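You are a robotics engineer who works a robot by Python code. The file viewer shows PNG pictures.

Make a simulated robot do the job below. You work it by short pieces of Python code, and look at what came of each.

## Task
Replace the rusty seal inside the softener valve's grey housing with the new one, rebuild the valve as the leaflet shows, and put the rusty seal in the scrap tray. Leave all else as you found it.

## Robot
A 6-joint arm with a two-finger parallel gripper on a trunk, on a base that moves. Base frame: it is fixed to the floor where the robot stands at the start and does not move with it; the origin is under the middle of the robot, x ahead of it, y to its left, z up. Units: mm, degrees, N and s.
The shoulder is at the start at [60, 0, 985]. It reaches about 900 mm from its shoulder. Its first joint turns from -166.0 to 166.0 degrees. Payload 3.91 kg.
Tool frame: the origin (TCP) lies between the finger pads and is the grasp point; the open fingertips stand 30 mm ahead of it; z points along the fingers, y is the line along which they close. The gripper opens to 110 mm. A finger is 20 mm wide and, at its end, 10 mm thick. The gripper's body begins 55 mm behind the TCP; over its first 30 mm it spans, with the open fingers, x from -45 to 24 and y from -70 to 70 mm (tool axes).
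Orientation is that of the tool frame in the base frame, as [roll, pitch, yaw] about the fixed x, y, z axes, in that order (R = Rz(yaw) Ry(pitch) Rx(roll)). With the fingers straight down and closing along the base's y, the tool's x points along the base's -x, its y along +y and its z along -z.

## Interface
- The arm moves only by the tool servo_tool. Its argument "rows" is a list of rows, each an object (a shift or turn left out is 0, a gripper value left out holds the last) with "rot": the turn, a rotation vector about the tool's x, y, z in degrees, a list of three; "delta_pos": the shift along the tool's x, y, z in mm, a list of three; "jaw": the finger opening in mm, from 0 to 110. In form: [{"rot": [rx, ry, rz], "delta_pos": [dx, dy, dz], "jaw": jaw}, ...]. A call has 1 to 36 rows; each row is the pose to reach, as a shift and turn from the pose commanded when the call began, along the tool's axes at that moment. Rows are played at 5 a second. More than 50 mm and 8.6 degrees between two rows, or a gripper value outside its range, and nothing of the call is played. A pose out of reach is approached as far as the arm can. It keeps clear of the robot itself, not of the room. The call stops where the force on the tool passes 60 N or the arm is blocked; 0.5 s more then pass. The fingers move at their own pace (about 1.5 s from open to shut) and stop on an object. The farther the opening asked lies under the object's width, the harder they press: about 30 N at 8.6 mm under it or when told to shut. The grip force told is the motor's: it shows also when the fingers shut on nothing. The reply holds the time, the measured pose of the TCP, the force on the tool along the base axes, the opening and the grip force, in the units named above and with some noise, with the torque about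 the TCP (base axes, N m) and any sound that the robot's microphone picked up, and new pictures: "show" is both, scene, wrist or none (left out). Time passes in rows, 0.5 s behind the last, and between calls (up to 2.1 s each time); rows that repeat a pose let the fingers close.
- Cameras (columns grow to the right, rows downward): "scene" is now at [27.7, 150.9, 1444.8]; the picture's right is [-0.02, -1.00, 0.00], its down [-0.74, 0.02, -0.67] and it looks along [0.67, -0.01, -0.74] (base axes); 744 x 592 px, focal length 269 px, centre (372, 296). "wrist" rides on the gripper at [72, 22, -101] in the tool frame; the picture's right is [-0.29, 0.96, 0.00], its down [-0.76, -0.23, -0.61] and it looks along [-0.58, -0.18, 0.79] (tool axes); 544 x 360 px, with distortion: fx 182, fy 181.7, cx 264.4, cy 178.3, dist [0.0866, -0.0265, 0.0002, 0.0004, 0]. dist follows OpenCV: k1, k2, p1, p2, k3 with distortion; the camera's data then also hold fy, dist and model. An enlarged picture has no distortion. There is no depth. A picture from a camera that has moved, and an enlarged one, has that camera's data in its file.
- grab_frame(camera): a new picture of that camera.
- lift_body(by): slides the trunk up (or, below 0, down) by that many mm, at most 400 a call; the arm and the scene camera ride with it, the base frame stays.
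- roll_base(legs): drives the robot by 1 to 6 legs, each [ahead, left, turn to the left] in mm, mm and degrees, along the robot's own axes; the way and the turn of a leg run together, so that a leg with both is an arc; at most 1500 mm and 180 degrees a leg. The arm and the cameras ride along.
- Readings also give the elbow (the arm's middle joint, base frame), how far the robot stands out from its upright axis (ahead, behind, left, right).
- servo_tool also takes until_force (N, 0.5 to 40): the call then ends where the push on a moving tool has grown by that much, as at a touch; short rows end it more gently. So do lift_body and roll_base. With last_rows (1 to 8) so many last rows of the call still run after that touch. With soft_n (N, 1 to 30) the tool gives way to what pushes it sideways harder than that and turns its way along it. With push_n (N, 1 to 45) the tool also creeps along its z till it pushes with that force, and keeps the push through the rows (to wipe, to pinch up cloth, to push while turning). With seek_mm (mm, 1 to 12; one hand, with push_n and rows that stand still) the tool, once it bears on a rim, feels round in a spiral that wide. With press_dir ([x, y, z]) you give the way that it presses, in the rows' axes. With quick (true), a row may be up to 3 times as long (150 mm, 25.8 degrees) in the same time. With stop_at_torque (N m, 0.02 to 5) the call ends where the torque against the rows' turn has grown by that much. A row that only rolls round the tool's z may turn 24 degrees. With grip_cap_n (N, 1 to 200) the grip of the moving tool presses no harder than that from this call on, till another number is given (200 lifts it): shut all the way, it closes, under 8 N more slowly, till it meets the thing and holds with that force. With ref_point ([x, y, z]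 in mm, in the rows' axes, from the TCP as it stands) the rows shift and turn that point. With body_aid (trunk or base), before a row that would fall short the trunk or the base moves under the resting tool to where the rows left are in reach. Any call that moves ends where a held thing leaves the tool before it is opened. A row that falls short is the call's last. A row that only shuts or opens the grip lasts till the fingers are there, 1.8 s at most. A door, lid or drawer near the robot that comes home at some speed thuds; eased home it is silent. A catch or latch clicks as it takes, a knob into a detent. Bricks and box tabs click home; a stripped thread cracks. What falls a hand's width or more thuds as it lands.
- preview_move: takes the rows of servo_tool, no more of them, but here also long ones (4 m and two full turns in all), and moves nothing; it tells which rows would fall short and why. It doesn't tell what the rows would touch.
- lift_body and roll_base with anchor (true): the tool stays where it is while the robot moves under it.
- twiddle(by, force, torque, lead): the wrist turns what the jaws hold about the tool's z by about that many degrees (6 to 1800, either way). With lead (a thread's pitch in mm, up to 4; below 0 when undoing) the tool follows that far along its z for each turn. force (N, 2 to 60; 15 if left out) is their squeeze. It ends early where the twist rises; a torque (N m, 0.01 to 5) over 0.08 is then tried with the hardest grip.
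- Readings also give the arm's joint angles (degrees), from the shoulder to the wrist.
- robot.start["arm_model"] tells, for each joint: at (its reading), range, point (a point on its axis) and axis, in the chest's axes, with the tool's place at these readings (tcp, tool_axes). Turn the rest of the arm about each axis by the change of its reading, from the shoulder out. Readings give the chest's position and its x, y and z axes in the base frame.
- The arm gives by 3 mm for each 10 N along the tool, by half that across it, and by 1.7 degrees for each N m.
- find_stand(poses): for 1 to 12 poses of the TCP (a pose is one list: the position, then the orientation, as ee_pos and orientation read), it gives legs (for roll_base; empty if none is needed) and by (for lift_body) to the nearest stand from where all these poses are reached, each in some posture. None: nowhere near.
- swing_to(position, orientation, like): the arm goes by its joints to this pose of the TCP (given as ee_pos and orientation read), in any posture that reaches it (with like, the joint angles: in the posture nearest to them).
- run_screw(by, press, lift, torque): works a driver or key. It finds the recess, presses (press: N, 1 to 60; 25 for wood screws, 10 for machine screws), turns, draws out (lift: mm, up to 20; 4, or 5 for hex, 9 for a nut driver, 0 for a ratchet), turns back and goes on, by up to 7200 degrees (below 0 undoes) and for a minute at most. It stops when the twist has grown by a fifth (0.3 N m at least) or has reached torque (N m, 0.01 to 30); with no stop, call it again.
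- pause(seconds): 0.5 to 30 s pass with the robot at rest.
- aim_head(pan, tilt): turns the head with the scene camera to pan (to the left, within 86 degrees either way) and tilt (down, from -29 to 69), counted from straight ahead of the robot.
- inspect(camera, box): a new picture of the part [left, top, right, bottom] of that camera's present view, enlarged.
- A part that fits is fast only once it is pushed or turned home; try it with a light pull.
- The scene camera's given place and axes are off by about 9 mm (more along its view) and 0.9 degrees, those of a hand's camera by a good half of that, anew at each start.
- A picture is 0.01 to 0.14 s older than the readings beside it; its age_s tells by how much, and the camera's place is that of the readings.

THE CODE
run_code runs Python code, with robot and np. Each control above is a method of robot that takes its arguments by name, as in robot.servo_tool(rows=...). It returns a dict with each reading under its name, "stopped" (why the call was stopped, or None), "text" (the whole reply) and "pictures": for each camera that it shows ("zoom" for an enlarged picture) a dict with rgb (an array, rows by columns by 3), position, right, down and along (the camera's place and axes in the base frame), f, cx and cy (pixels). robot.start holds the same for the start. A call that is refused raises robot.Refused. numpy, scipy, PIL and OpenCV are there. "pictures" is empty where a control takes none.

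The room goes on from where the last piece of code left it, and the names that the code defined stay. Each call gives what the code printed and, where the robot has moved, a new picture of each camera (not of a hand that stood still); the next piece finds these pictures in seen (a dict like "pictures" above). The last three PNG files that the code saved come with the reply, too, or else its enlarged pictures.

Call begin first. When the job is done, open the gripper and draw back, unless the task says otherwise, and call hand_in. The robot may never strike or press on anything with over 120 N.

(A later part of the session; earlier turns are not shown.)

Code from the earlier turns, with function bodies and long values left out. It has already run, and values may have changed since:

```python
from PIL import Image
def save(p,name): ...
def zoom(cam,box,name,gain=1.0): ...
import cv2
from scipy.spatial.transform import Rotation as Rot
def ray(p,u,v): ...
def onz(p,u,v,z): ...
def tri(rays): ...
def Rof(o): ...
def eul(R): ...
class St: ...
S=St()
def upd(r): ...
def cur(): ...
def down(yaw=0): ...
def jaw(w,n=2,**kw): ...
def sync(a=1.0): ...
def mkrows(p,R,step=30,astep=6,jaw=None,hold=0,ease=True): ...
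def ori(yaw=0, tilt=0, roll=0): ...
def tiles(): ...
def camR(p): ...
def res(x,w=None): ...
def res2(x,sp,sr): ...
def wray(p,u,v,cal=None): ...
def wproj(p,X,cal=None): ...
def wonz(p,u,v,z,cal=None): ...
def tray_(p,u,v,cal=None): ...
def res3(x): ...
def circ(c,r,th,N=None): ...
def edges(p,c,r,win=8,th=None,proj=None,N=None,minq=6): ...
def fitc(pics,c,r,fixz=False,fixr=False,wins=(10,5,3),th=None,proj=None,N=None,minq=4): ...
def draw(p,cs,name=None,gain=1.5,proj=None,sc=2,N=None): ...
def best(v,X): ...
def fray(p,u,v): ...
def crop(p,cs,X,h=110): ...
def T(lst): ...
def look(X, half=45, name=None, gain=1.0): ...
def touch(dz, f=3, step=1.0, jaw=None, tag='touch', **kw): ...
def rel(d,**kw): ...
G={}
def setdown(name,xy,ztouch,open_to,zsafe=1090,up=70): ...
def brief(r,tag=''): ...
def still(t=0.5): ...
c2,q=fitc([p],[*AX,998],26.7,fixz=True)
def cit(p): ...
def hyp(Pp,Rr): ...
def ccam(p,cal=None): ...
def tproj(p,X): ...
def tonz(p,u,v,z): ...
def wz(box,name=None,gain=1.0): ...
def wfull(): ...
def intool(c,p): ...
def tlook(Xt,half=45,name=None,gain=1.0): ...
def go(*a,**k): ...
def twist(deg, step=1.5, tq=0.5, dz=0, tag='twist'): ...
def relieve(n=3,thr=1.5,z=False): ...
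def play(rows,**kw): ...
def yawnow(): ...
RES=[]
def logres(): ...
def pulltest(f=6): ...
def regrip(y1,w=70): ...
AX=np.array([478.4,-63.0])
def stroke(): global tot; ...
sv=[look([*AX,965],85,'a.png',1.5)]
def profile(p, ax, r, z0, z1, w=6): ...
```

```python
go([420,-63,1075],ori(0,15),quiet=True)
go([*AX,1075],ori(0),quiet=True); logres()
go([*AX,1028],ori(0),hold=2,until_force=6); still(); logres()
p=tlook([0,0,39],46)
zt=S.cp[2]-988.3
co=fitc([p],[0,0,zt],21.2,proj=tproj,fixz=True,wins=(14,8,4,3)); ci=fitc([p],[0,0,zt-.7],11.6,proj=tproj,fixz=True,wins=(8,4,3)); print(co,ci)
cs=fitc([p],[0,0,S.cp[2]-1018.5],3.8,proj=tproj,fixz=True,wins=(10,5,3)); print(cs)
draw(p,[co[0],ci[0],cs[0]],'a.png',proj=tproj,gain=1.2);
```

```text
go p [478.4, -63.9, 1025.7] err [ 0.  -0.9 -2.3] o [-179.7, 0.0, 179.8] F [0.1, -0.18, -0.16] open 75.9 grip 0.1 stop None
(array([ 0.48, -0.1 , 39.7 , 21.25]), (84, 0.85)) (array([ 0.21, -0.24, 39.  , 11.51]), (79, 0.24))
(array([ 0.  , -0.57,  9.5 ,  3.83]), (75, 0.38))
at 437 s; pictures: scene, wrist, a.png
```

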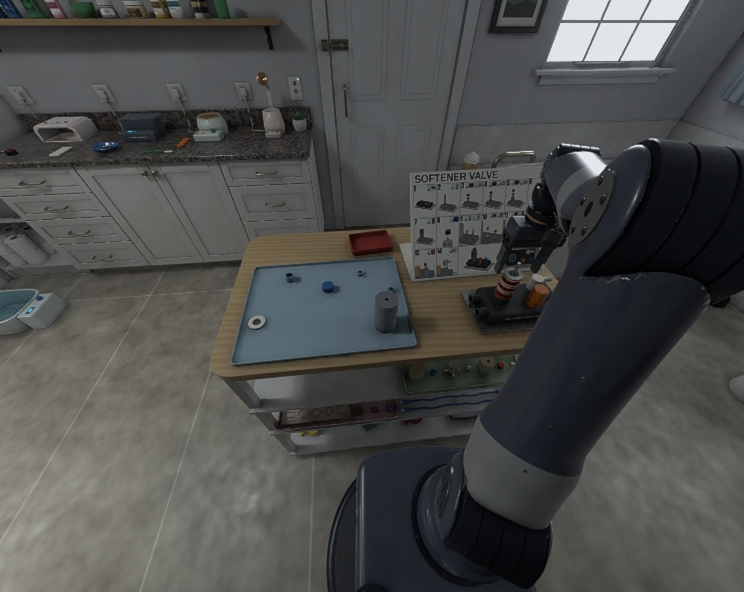

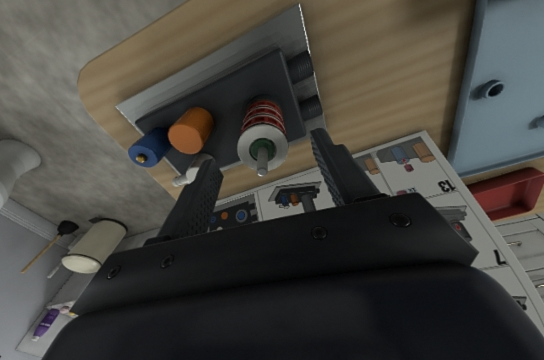

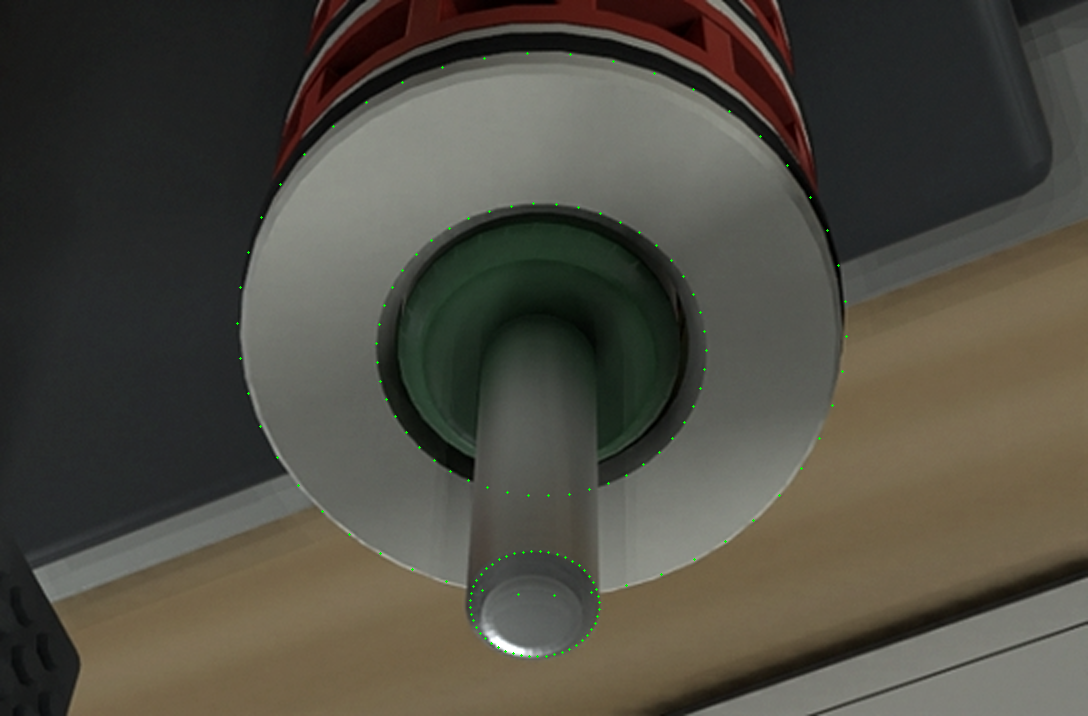

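```python
jaw(30,3)
r=touch(-14,f=3.5,step=0.7); still(); brief(S.r)
p=tlook([0,0,30],52)
ci=fitc([p],[0,0,30],11.55,proj=tproj,fixz=True,wins=(8,4,3)); print(ci)
draw(p,[ci[0]],'a.png',proj=tproj,gain=1.2);
ZT4=S.cp[2]-30; print('top',ZT4)
rel([0,0,2],hold=1); jaw(56,3)
rel([0,0,-7],step=2,hold=2,until_force=5)
zoom('scene',[485,250,545,298],'b.png',1.6);
```

```text
jaw p [478.8, -64.0, 1025.8] err [ 0.4 -1.  -2.2] o [179.8, 0.1, 179.7] F [0.21, -0.05, -0.14] open 30.5 grip 0.1 stop None
touch p [478.3, -63.7, 1019.0] err [-0.1 -0.7  0. ] o [179.9, 0.1, 179.7] F [0.4, 0.3, 1.2] open 30.5 grip 0.1 stop stopped in row 15:(force)
 p [478.3, -63.7, 1019.0] err [-0.1 -0.7  0. ] o [179.9, 0.1, 179.7] F [0.27, -0.15, 1.49] open 30.5 grip 0.1 stop None
(array([ 1.23,  0.03, 30.  , 11.36]), (73, 0.21))
top 989.0
go p [477.4, -64.0, 1021.7] err [-1.  -1.   0.7] o [179.8, 0.1, 179.7] F [-0.9, -0.1, -0.3] open 30.5 grip 0.0 stop None
jaw p [477.1, -63.9, 1021.2] err [-1.3 -0.9  0.2] o [179.8, 0.1, 179.7] F [0.15, -0.06, 0.0] open 56.6 grip 0.1 stop None
go p [478.1, -63.2, 1013.5] err [-0.3 -0.2 -0.5] o [179.8, 0.1, 179.7] F [-0.01, -0.2, -0.36] open 56.6 grip 0.0 stop None
at 446 s; pictures: scene, wrist, a.png, b.png
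```

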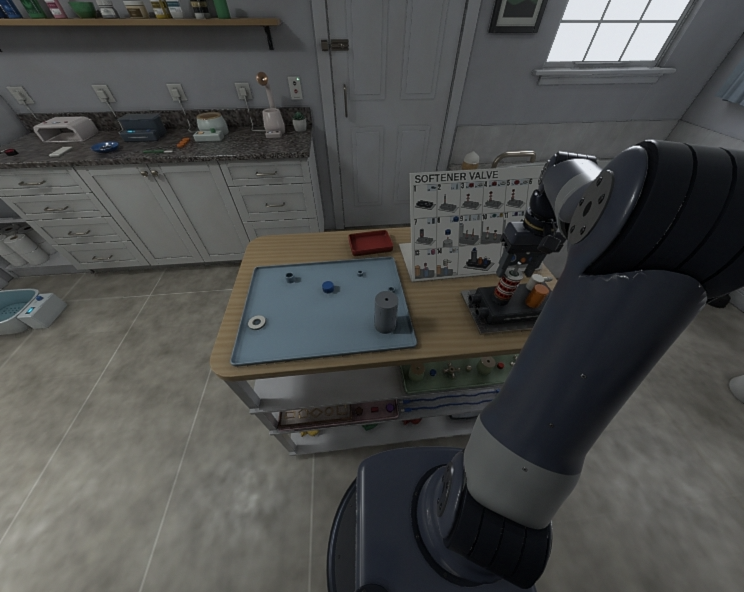

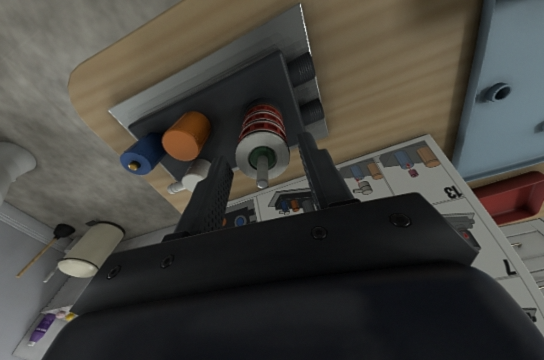

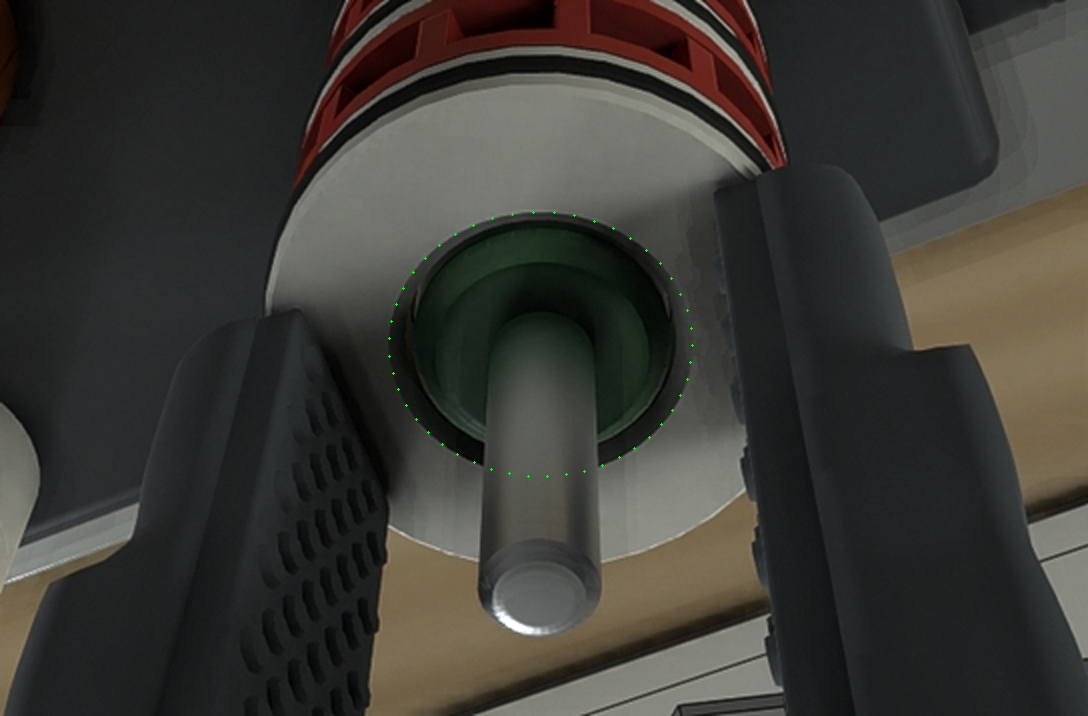

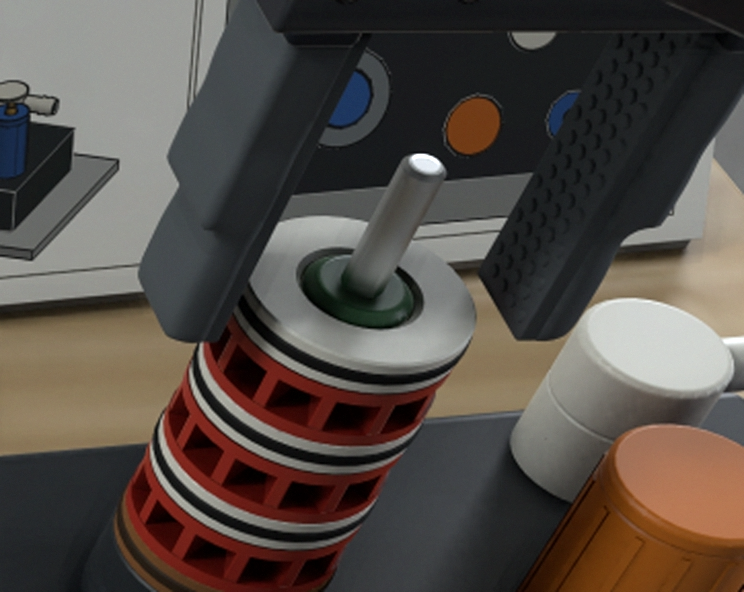

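```python
jaw(0,4,grip_cap_n=16); brief(still())
p=tlook([0,0,25],52); ci=fitc([p],[0,0,26],11.5,proj=tproj,fixz=True,wins=(8,4,3)); print(ci)
G['seal4']=S.cp.copy()
r=touch(8,f=6,step=1)
zoom('scene',[485,245,545,293],'b.png',1.6);
p=tlook([0,0,25],52); ci=fitc([p],[0,0,26],11.5,proj=tproj,fixz=True,wins=(8,4,3)); print(ci)
draw(p,[ci[0]],'a.png',proj=tproj,gain=1.2);
```

```text
jaw p [478.0, -63.7, 1015.7] err [-0.4 -0.7  1.7] o [179.8, 0.0, 179.7] F [-0.03, -0.1, 1.21] open 41.4 grip 14.3 stop None
 p [478.0, -63.7, 1015.7] err [-0.4 -0.7  1.7] o [179.8, 0.0, 179.7] F [0.37, 0.08, 1.82] open 41.4 grip 14.0 stop None
(array([ 0.48, -0.19, 26.  , 11.43]), (76, 0.2))
touch p [477.1, -64.0, 1022.8] err [-1.3 -1.   0.8] o [179.7, -0.2, 179.9] F [0.0, -0.5, -0.4] open 41.4 grip 14.3 stop None
(array([ 0.09, -0.36, 26.  , 11.2 ]), (62, 0.6))
at 451 s; pictures: scene, wrist, b.png, a.png
```

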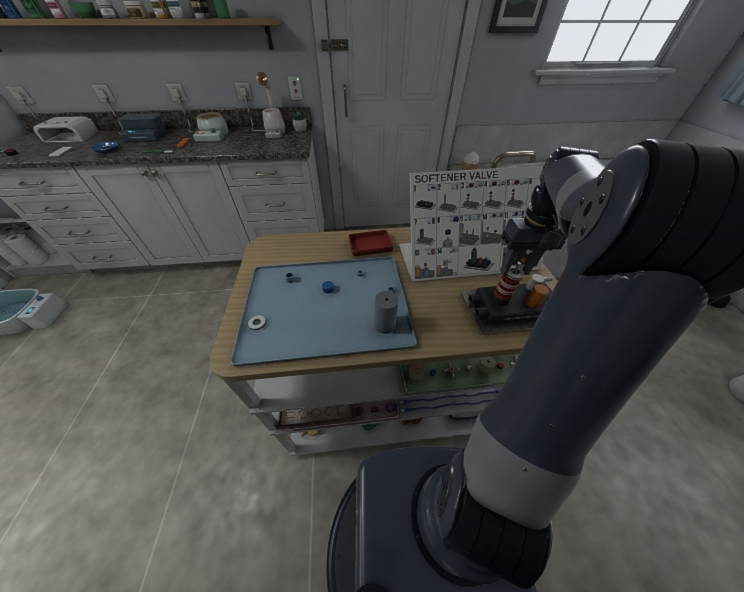

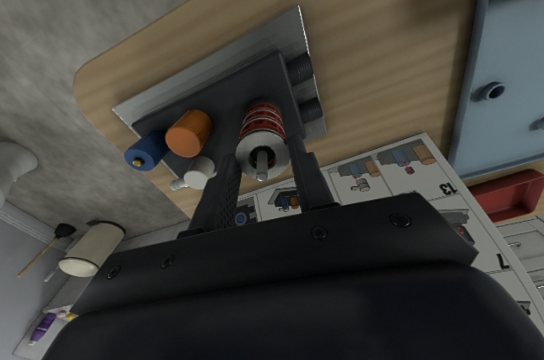

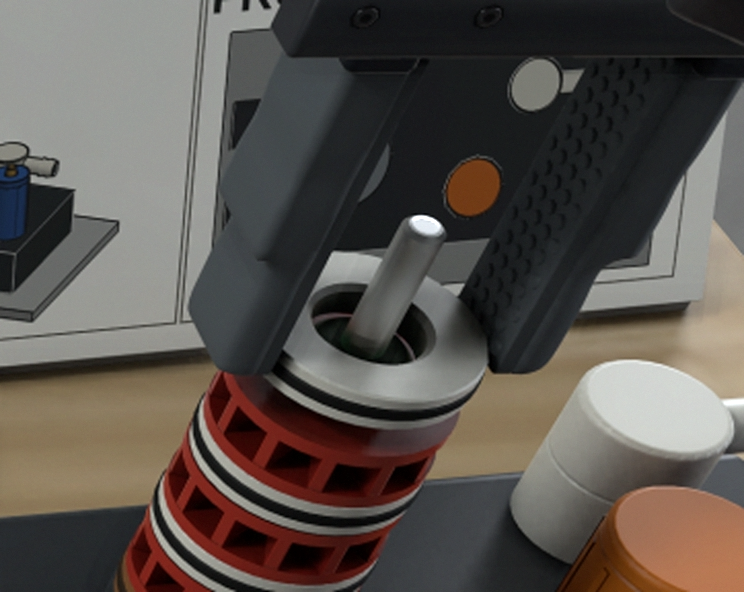

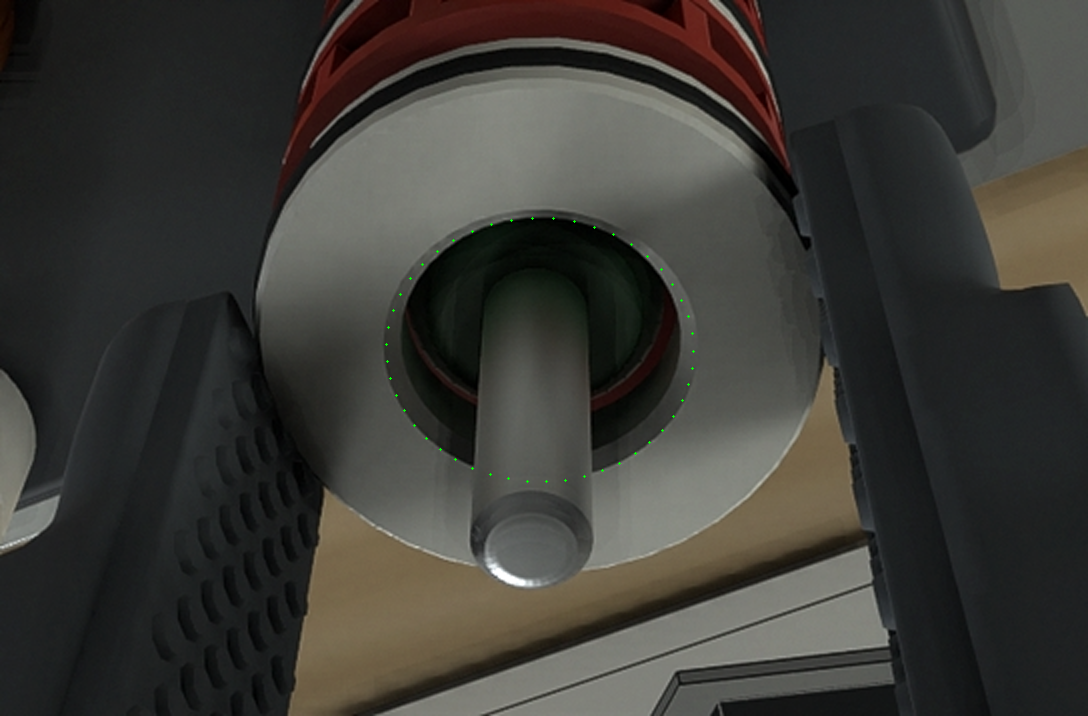

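```python
def liftoff(ztop=1065):
    r=touch(ztop-S.cp[2],f=6,step=max(2.5,(ztop-S.cp[2])/30),tag='lift')
    assert not r['stopped'], 'stuck'
def pickstack(name,ztop,depth):
    go([S.cp[0],S.cp[1],1075],ori(0),quiet=True)
    go([*AX,1075],ori(0),step=35,jaw=30,quiet=True); logres()
    go([*AX,ztop+30+5],ori(0),step=12,hold=2,until_force=6,quiet=True)
    assert not S.r['stopped']
    r=touch(-10,f=3.5,step=0.7); assert r['stopped']
    print('top',S.cp[2]-30,'expected',ztop); assert abs(S.cp[2]-30-ztop)<2.5
    rel([0,0,2],hold=1,quiet=True); jaw(56,3)
    rel([0,0,-2-depth],step=2,hold=2,until_force=5,quiet=True); assert not S.r['stopped']
    jaw(0,4,grip_cap_n=16); brief(still()); G[name]=S.cp.copy()
    assert 38<S.r['opening']<44
    r=touch(10,f=6,step=1); assert not r['stopped']
liftoff()
setdown('seal4',(400,370),886.6,56,zsafe=1075,up=50)
pickstack('spacer3',981.4,9)
zoom('scene',[485,245,545,293],'b.png',1.6);
p=tlook([0,0,22],52,'a.png',1.3)
```

```text
lift p [478.0, -64.3, 1065.4] err [-0.4 -1.3  0.4] o [179.7, -0.2, 179.9] F [-0.1, 0.2, 0.4] open 41.4 grip 14.4 stop None
go p [398.7, 367.5, 894.6] err [-1.3 -2.5  0. ] o [180.0, 0.2, 179.8] F [-0.39, -0.2, -0.13] open 41.4 grip 14.6 stop None
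touch p [399.7, 368.7, 887.9] err [-0.3 -1.3  0. ] o [180.0, 0.2, 179.8] F [0.7, 0.8, 1.4] open 41.4 grip 14.2 stop stopped in row 10:(force)
jaw p [399.4, 368.2, 887.9] err [-0.6 -1.8  0. ] o [180.0, 0.2, 179.8] F [0.37, -0.32, 0.49] open 55.7 grip 0.2 stop None
go p [398.2, 369.6, 939.6] err [-1.8 -0.4  1.7] o [180.0, 0.2, 179.8] F [0.2, -0.3, -0.2] open 55.7 grip 0.1 stop None
touch p [477.7, -63.8, 1012.1] err [-0.7 -0.8  0. ] o [-179.8, -0.1, 179.8] F [0.5, 0.5, 1.5] open 29.4 grip 0.1 stop stopped in row 10:(force)
top 982.1 expected 981.4
jaw p [478.3, -62.5, 1013.8] err [-0.1  0.5 -0.3] o [-179.8, -0.2, 179.8] F [-0.04, 0.06, -0.03] open 55.5 grip 0.1 stop None
jaw p [477.8, -64.7, 1001.9] err [-0.6 -1.7 -1.2] o [-179.8, -0.2, 179.9] F [0.02, -0.1, 0.73] open 41.6 grip 14.4 stop None
 p [477.7, -64.7, 1001.9] err [-0.7 -1.7 -1.2] o [-179.8, -0.1, -180.0] F [-0.17, -0.36, 1.37] open 41.6 grip 14.9 stop None
touch p [477.6, -64.2, 1011.4] err [-0.8 -1.2 -1.7] o [-179.8, -0.2, -180.0] F [0.3, -0.4, 0.2] open 41.6 grip 14.3 stop None
at 487 s; pictures: scene, wrist, b.png, a.png
```

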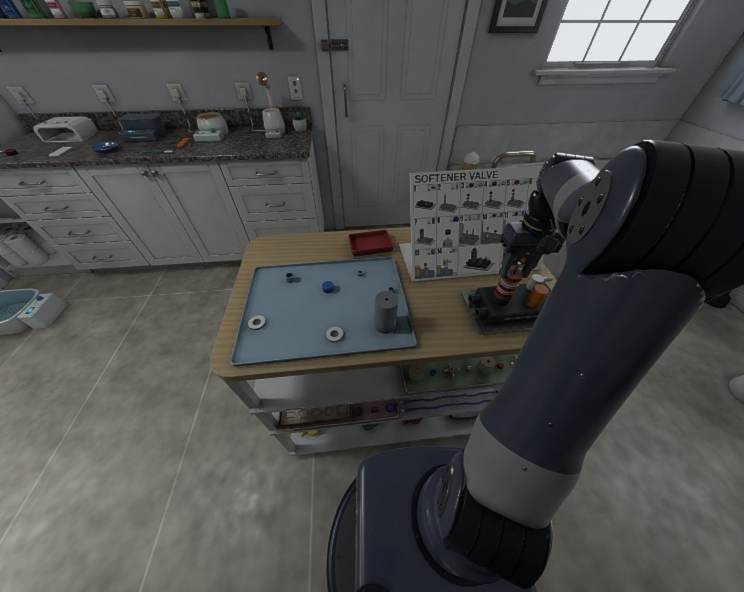

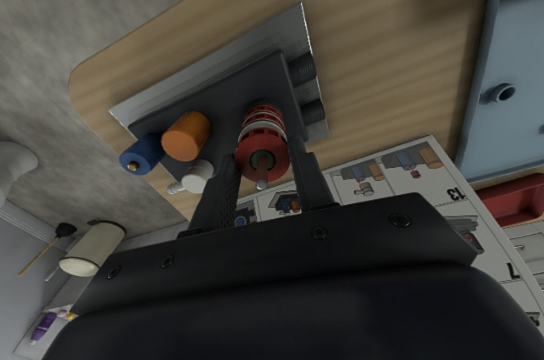

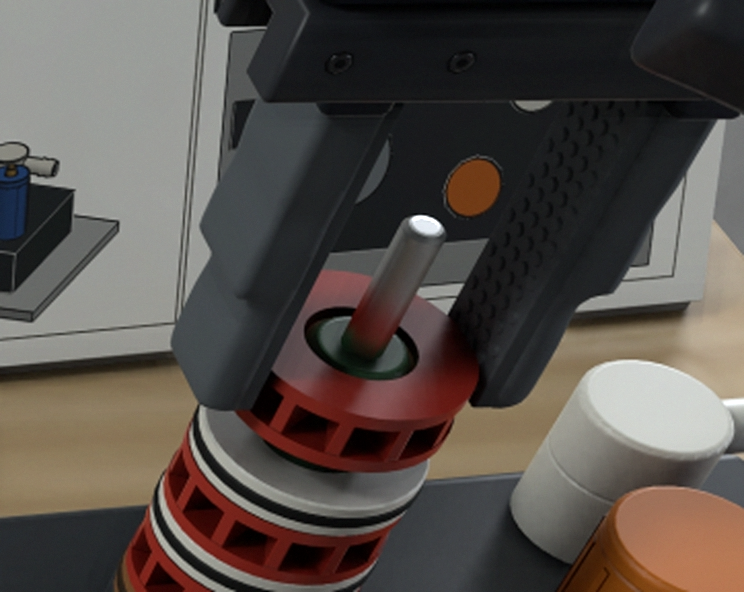

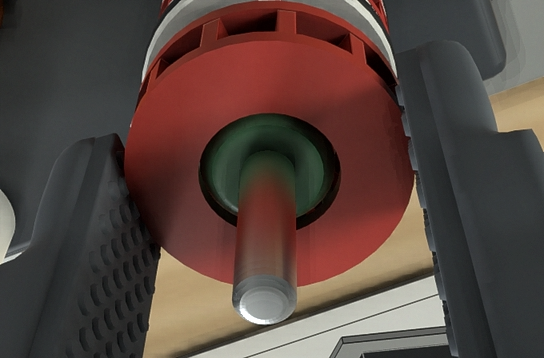

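```python
liftoff()
setdown('spacer3',(400,460),889.8,56,zsafe=1075,up=50)
pickstack('seal3',967.3,5)
zoom('scene',[480,250,540,298],'a.png',1.6);
liftoff()
setdown('seal3',(480,370),887.3,56,zsafe=1075,up=50)
pickstack('spacer2',959.8,9)
zoom('scene',[480,250,540,298],'b.png',1.6);
```

```text
lift p [477.5, -63.1, 1065.1] err [-0.9 -0.1  0.1] o [-179.8, -0.2, -180.0] F [0.6, 0.5, 0.2] open 41.6 grip 14.6 stop None
go p [400.4, 458.6, 896.6] err [ 0.4 -1.4 -1.2] o [-179.7, -0.2, 179.9] F [0.62, -0.33, -0.49] open 41.6 grip 14.4 stop None
touch p [400.6, 458.4, 889.9] err [ 0.6 -1.6  0. ] o [-179.7, -0.2, -180.0] F [-0.6, 0.2, 0.3] open 41.6 grip 14.6 stop stopped in row 9: (force)
jaw p [401.5, 459.3, 888.1] err [ 1.5 -0.7 -1.8] o [-179.7, -0.2, -180.0] F [-0.2, -0.11, 0.02] open 55.5 grip 0.1 stop None
go p [400.5, 458.9, 939.5] err [ 0.5 -1.1 -0.4] o [-179.7, -0.2, -180.0] F [0.7, -0.7, 0.9] open 55.5 grip 0.1 stop None
touch p [476.9, -64.8, 997.7] err [-1.5 -1.8  0. ] o [-179.9, -0.1, 179.9] F [1.3, -0.3, 1.3] open 29.4 grip 0.4 stop stopped in row 10:(force)
top 967.7 expected 967.3
jaw p [476.6, -63.5, 1000.2] err [-1.8 -0.5  0.5] o [-179.9, 0.2, 179.7] F [-0.08, -0.24, 0.0] open 55.5 grip 0.0 stop None
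jaw p [476.2, -64.3, 993.0] err [-2.2 -1.3  0.3] o [-179.8, 0.1, 179.7] F [0.04, -0.14, 0.15] open 41.5 grip 14.7 stop None
 p [476.2, -64.3, 993.0] err [-2.2 -1.3  0.3] o [-179.8, 0.1, 179.7] F [0.25, 0.23, -0.17] open 41.5 grip 14.9 stop None
touch p [476.4, -63.8, 1002.5] err [-2.  -0.8 -0.2] o [-179.8, 0.1, 179.7] F [0.1, 1.4, -0.6] open 41.5 grip 15.2 stop None
lift p [478.4, -62.3, 1064.6] err [ 0.   0.7 -0.4] o [-179.8, 0.1, 179.7] F [-0.2, -0.7, 0.5] open 41.5 grip 14.5 stop None
go p [480.1, 367.7, 894.3] err [ 0.1 -2.3 -1. ] o [-179.8, 0.1, 179.7] F [0.22, 0.1, -0.12] open 41.5 grip 15.3 stop None
touch p [479.6, 368.9, 887.6] err [-0.4 -1.1  0. ] o [-179.8, 0.1, 179.7] F [-0.3, 0.0, -0.9] open 41.5 grip 14.8 stop stopped in row 11:(force)
jaw p [479.3, 368.8, 887.9] err [-0.7 -1.2  0.3] o [-179.7, 0.1, 179.7] F [-0.17, -0.01, -0.03] open 56.2 grip 0.1 stop None
go p [480.1, 367.4, 935.6] err [ 0.1 -2.6 -2. ] o [-179.7, 0.1, 179.7] F [-0.1, 0.0, -0.1] open 56.2 grip 0.1 stop None
touch p [478.0, -62.7, 991.6] err [-0.4  0.3  0. ] o [179.8, -0.1, 179.8] F [1.1, -0.1, 1.7] open 29.9 grip 0.2 stop stopped in row 10:(force)
top 961.6 expected 959.8
jaw p [477.8, -63.2, 991.4] err [-0.6 -0.2 -2.2] o [180.0, 0.3, 179.8] F [-0.17, 0.14, -0.34] open 56.0 grip 0.2 stop None
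jaw p [478.0, -63.5, 981.1] err [-0.4 -0.5 -1.5] o [180.0, 0.2, 179.9] F [-0.05, 0.01, 0.09] open 41.7 grip 15.4 stop None
 p [478.0, -63.5, 981.1] err [-0.4 -0.5 -1.5] o [180.0, 0.2, 179.9] F [0.24, -0.01, 0.04] open 41.7 grip 15.2 stop None
touch p [476.9, -63.3, 990.7] err [-1.5 -0.3 -1.9] o [180.0, 0.2, 179.9] F [1.1, 0.3, 0.4] open 41.7 grip 15.0 stop None
at 565 s; pictures: scene, wrist, a.png, b.png
```

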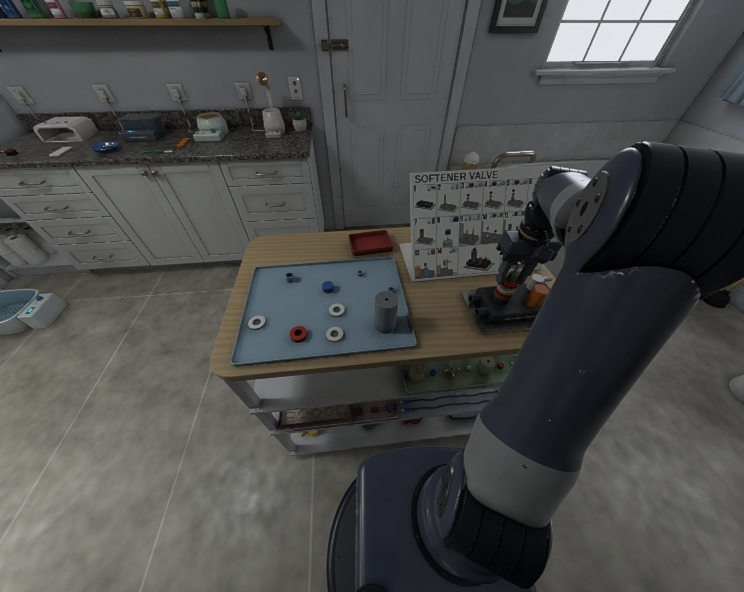

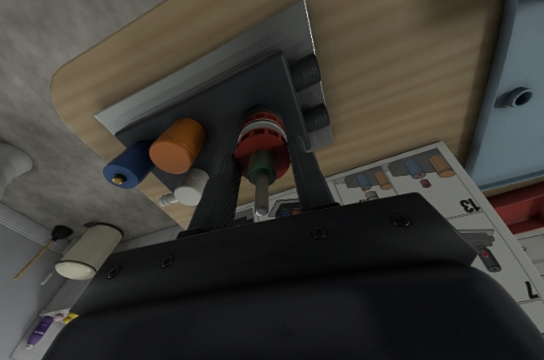

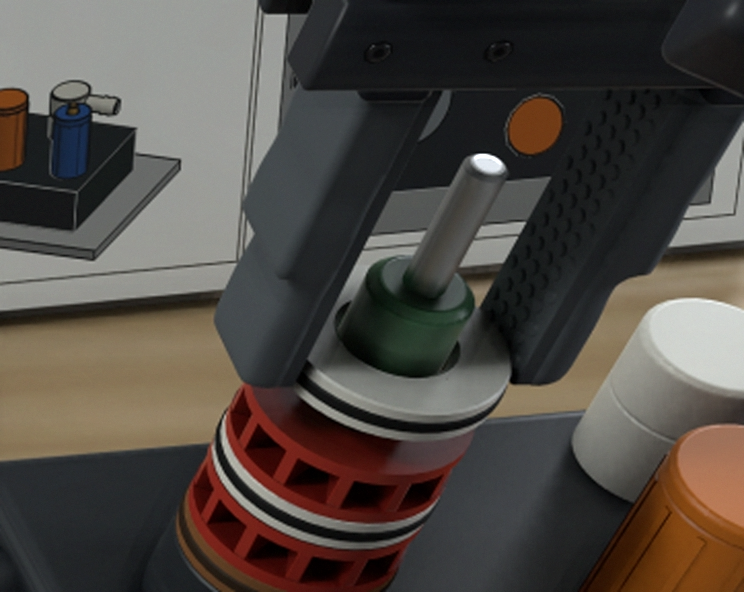

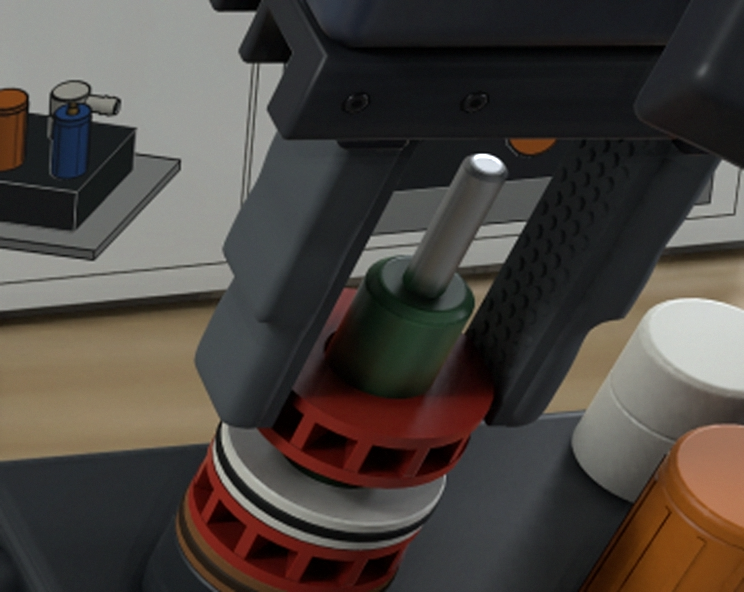

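```python
liftoff()
setdown('spacer2',(480,460),889.5,56,zsafe=1075,up=50)
pickstack('seal2',945.8,5)
zoom('scene',[475,260,535,308],'a.png',1.6);
liftoff()
setdown('seal2',(555,480),887.3,56,zsafe=1075,up=50)
print(np.mean(RES[8:],0),len(RES))
```

```text
lift p [478.4, -63.9, 1062.8] err [ 0.  -0.9 -2.2] o [180.0, 0.2, 179.9] F [0.3, 0.1, 0.8] open 41.7 grip 14.8 stop None
go p [478.5, 459.2, 895.9] err [-1.5 -0.8 -1.6] o [180.0, 0.2, 179.9] F [0.54, 0.35, -0.1] open 41.7 grip 15.0 stop None
touch p [479.3, 458.2, 887.7] err [-0.7 -1.8  0. ] o [180.0, 0.2, 179.9] F [0.1, 0.3, -0.2] open 41.7 grip 14.6 stop stopped in row 10:(force)
jaw p [478.5, 459.0, 888.4] err [-1.5 -1.   0.7] o [180.0, -0.1, -180.0] F [-0.16, -0.04, -0.17] open 55.4 grip 0.1 stop None
go p [480.1, 458.6, 938.4] err [ 0.1 -1.4  0.7] o [180.0, 0.0, -180.0] F [0.4, -0.7, 0.0] open 55.4 grip 0.0 stop None
touch p [477.3, -63.3, 976.6] err [-1.1 -0.3  0. ] o [-179.9, -0.1, -180.0] F [0.2, -0.2, 2.0] open 30.3 grip 0.1 stop stopped in row 13:(force)
top 946.6 expected 945.8
jaw p [478.1, -63.5, 976.5] err [-0.3 -0.5 -2.1] o [-179.9, -0.2, -180.0] F [0.12, -0.06, 0.18] open 55.6 grip 0.1 stop None
jaw p [479.5, -62.3, 970.1] err [ 1.1  0.7 -1.5] o [-179.9, 0.3, 179.9] F [0.04, -0.14, 0.09] open 41.5 grip 14.4 stop None
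 p [479.5, -62.3, 970.1] err [ 1.1  0.7 -1.5] o [-179.9, 0.2, 179.9] F [-0.03, 0.25, 0.17] open 41.5 grip 14.7 stop None
touch p [476.6, -64.0, 979.7] err [-1.8 -1.  -1.9] o [-179.9, 0.3, 179.9] F [-0.4, -0.6, 0.2] open 41.5 grip 15.0 stop None
lift p [479.4, -62.8, 1063.6] err [ 1.   0.2 -1.4] o [-179.9, 0.3, 179.9] F [0.1, -0.6, -0.6] open 41.5 grip 14.9 stop None
go p [554.7, 478.8, 894.6] err [-0.3 -1.2 -0.7] o [-179.9, 0.3, 179.9] F [0.27, 0.12, -0.03] open 41.5 grip 14.5 stop None
touch p [554.1, 479.1, 885.3] err [-0.9 -0.9  0. ] o [-179.9, 0.3, 179.9] F [-0.4, -0.2, 0.4] open 41.5 grip 14.9 stop stopped in row 11:(force)
jaw p [554.1, 479.3, 886.4] err [-0.9 -0.7  1.1] o [-179.8, 0.2, 179.9] F [0.13, -0.05, -0.29] open 56.3 grip 0.0 stop None
go p [555.3, 478.8, 936.4] err [ 0.3 -1.2  1.1] o [-179.8, 0.2, 179.9] F [-0.3, -0.2, 0.8] open 56.3 grip 0.0 stop None
[-0.54 -0.67 -0.74 -0.04  0.09 -0.1 ] 15
at 627 s; pictures: scene, wrist, a.png
```

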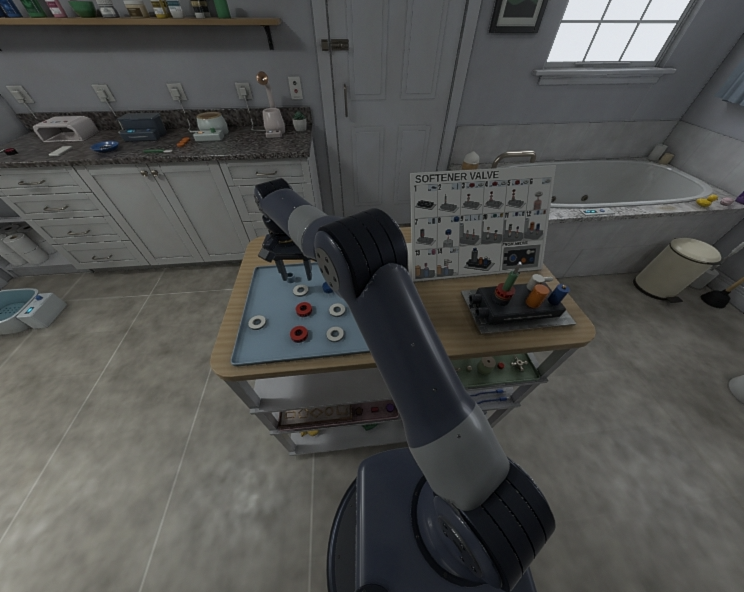

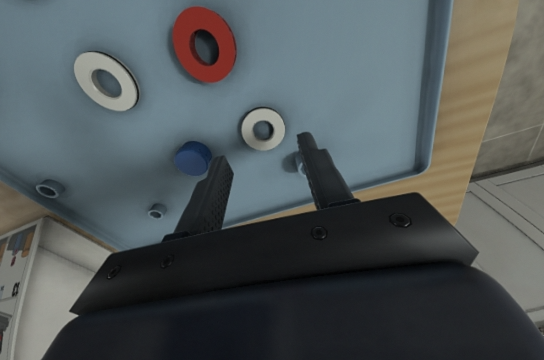

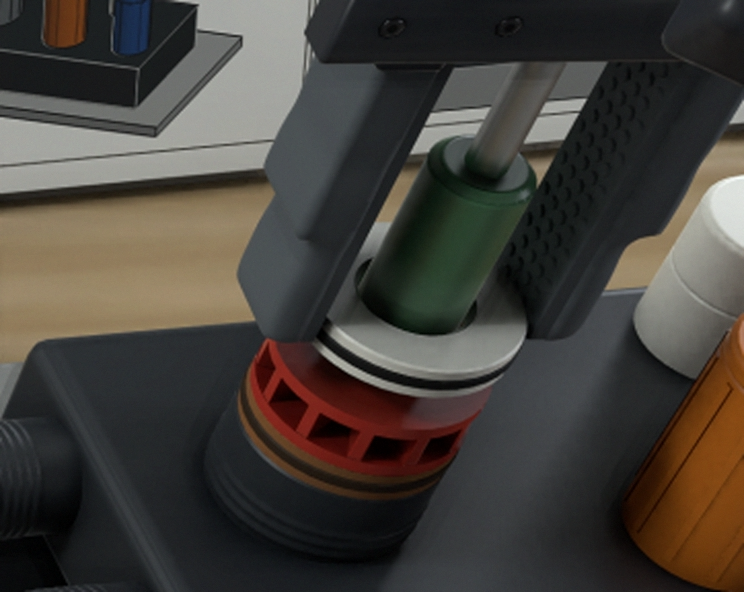

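```python
TH=28
def tpose(xy,zcorner,cx,yaw=0):
    R=ori(yaw,-TH); p=np.r_[xy,0.]-R@np.array([cx,0,30.]); p[2]=zcorner-(R@np.array([-10,0,30.]))[2]; return p,R
def zcorner(): return (S.cp+S.cR@np.array([-10,0,30.]))[2]
go([S.cp[0],S.cp[1],1080],ori(0),quiet=True)
go([480,100,1085],ori(0),step=35,jaw=34,quiet=True)
p,R=tpose(AX,1045,-3); print(p)
pv=robot.preview_move(rows=mkrows(p,R,60,8)+mkrows(*tpose(AX,917,-5.5),1000,100)); print(pv['text'])
go(p,R,hold=2); still(); print(S.r['joint angles'])
q=look([*AX,960],40)
cs=fitc([q],[*AX,1018.5],3.8,fixz=True,wins=(25,12,5,3)); co=fitc([q],[*AX,938.3],21.1,fixz=True,wins=(14,8,4,3)); print(cs,co)
draw(q,[cs[0],co[0]],'a.png');
```

```text
[ 489.84  -63.   1076.18]
would fall short: row 5, 6 (row 5: joint 5 at its end (1 is at the shoulder); short by 9.0 mm and 2.0 degrees; another posture of the arm reaches the last pose; with body_aid the robot looks for a place from which the rows are in reach)
!! off [-1.94 22.6   1.72]
SHORT p [487.9, -40.4, 1077.9] err [0. 0. 0.] o [180.0, -23.3, 179.8] F [-0.7, 1.3, 0.3] open 33.6 grip 0.1 stop None out of reach, approached as far as the arm can: row 7 (row 7: joint 5 at its end (1 is at the shoulder); short by 15.0 mm and 3.0 degrees)
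Traceback (most recent call last):
  File "code58", line 10, in <module>
    go(p,R,hold=2); still(); print(S.r['joint angles'])
    ~~^^^^^^^^^^^^
  File "code30", line 21, in go
    k.setdefault('learn',0); return _go(*a,**k)
                                    ~~~^^^^^^^^
  File "code9", line 34, in go
    r=play(rows[:36],**kw)
  File "code42", line 8, in play
    sync(); brief(r,'SHORT'); raise RuntimeError('fell short')
                              ^^^^^^^^^^^^^^^^^^^^^^^^^^^^^^^^
RuntimeError: fell short
at 634 s; pictures: scene, wrist
```

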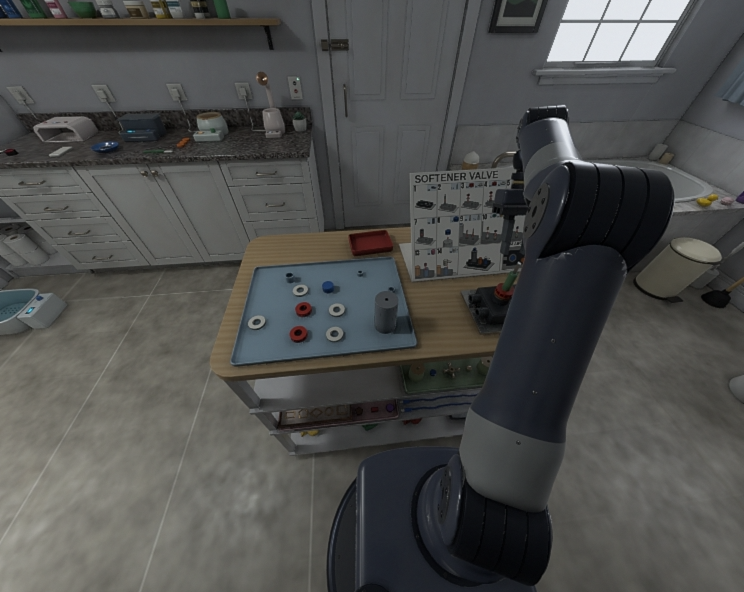

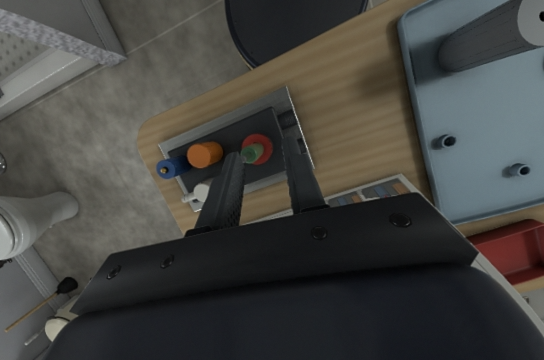

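```python
r=upd(robot.lift_body(by=130)); still(); sync(); brief(S.r); print(S.r['chest position'])
def prev(*ps):
    rows=[]
    for p,R in ps: rows+=mkrows(p,R,5000,1000)
    t=robot.preview_move(rows=rows)['text']; print(t); return 'would fall short' not in t
go([490,-50,1110],ori(0,-15),hold=2)
okk=prev(tpose(AX,1040,-3),tpose(AX,917,-5.5),tpose(AX,1040,-3),tpose((545,305),1040,-3),tpose((545,305),855,-3))
if okk:
    go(*tpose(AX,1040,-3),hold=2); still(); print(S.r['joint angles'])
    q=look([*AX,960],40)
    cs=fitc([q],[*AX,1018.5],3.8,fixz=True,wins=(25,12,5,3)); co=fitc([q],[*AX,938.3],21.1,fixz=True,wins=(14,8,4,3)); print(cs,co)
    draw(q,[cs[0],co[0]],'a.png');
```

```text
p [488.2, -38.9, 1207.1] err [0. 0. 0.] o [-179.9, -23.3, 179.8] F [-0.02, -0.07, -0.37] open 33.6 grip 0.0 stop None
[-18.1, 131.5, 1114.7]
go p [490.1, -49.8, 1110.5] err [0.1 0.2 0.5] o [-179.8, -15.1, -180.0] F [0.05, 0.25, -0.33] open 33.6 grip 0.1 stop None
every row is in reach
go p [489.8, -63.4, 1070.8] err [-0.  -0.4 -0.4] o [-180.0, -28.2, -179.9] F [-0.19, 0.34, -0.05] open 33.6 grip 0.1 stop None
[19.6, 50.6, 0.0, 54.5, -9.4, 101.4, -19.3]
(array([ 476.73,  -64.54, 1018.5 ,    3.  ]), (79, 0.48)) (array([476.67, -63.41, 938.3 ,  20.9 ]), (68, 0.23))
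at 640 s; pictures: scene, wrist, a.png
```

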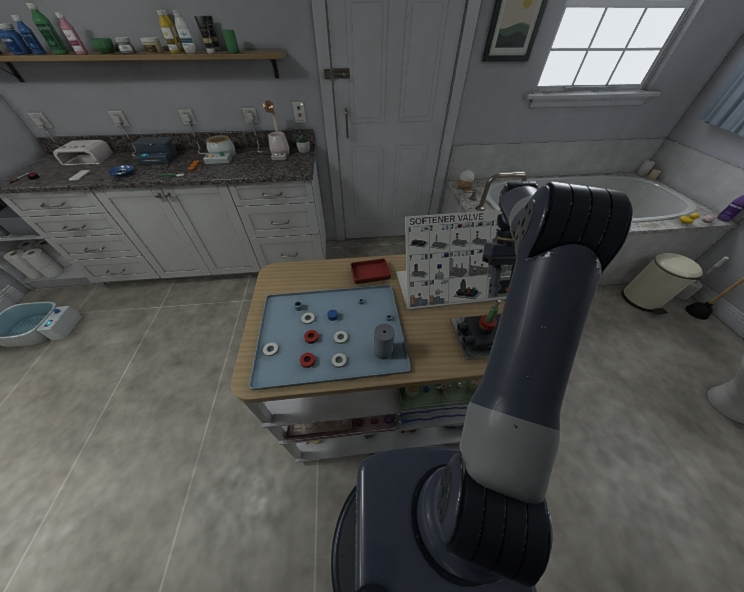

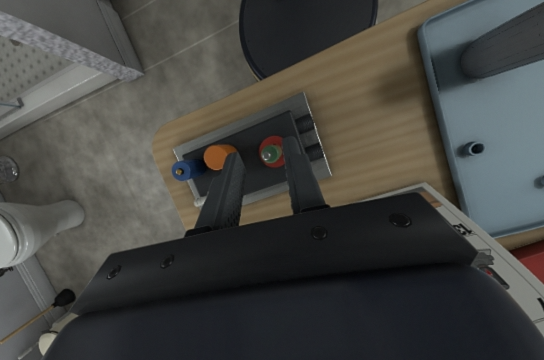

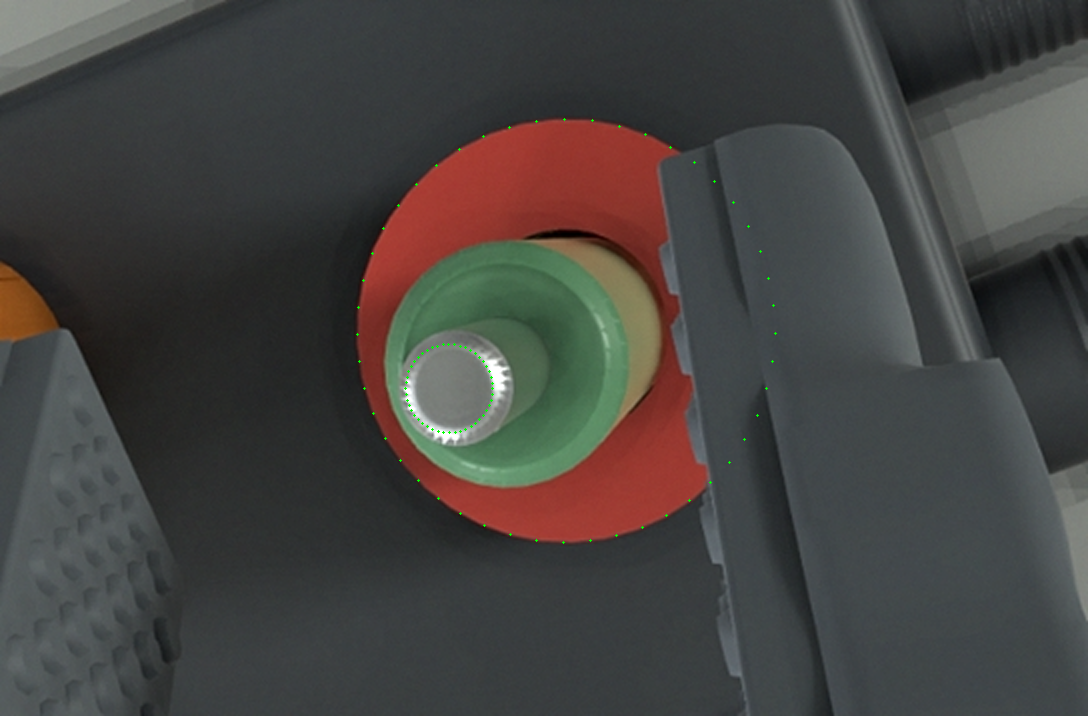

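```python
AX=np.array([476.7,-63.6])
r=go(*tpose(AX,975,-3),step=8,hold=2,until_force=5); assert not r['stopped']
q=look([*AX,960],60,'a.png',1.3)
r=go(*tpose(AX,944,-3),step=4,hold=2,until_force=4); assert not r['stopped']
r=touch(-11,f=3.5,step=0.7); print('corner',zcorner())
q=look([*AX,950],70)
cs=fitc([q],[*AX,1019.5],3.0,fixz=True,wins=(15,10,5,3)); co=fitc([q],[*AX,938.3],20.9,fixz=True,wins=(10,6,4,3)); print(cs,co)
draw(q,[cs[0],co[0]],'b.png');
zoom('scene',[450,270,540,350],'c.png',1.6);
```

```text
go p [487.0, -63.6, 1007.4] err [-1.1  0.   1.2] o [-180.0, -28.2, -179.9] F [0.6, -0.05, -0.26] open 33.6 grip 0.1 stop None
go p [487.9, -63.3, 974.5] err [-0.2  0.3 -0.7] o [-180.0, -28.2, -179.9] F [-0.29, 0.16, 0.16] open 33.6 grip 0.1 stop None
touch p [487.1, -63.2, 970.0] err [-1.   0.4  0. ] o [-180.0, -28.2, -179.9] F [0.0, 0.0, -0.2] open 33.6 grip 0.0 stop stopped in row 12:(force)
corner 938.8168565863733
(array([ 476.56,  -64.  , 1019.5 ,    3.45]), (81, 0.61)) (array([476.98, -63.52, 938.3 ,  20.85]), (60, 0.25))
at 650 s; pictures: scene, wrist, a.png, b.png, c.png
```

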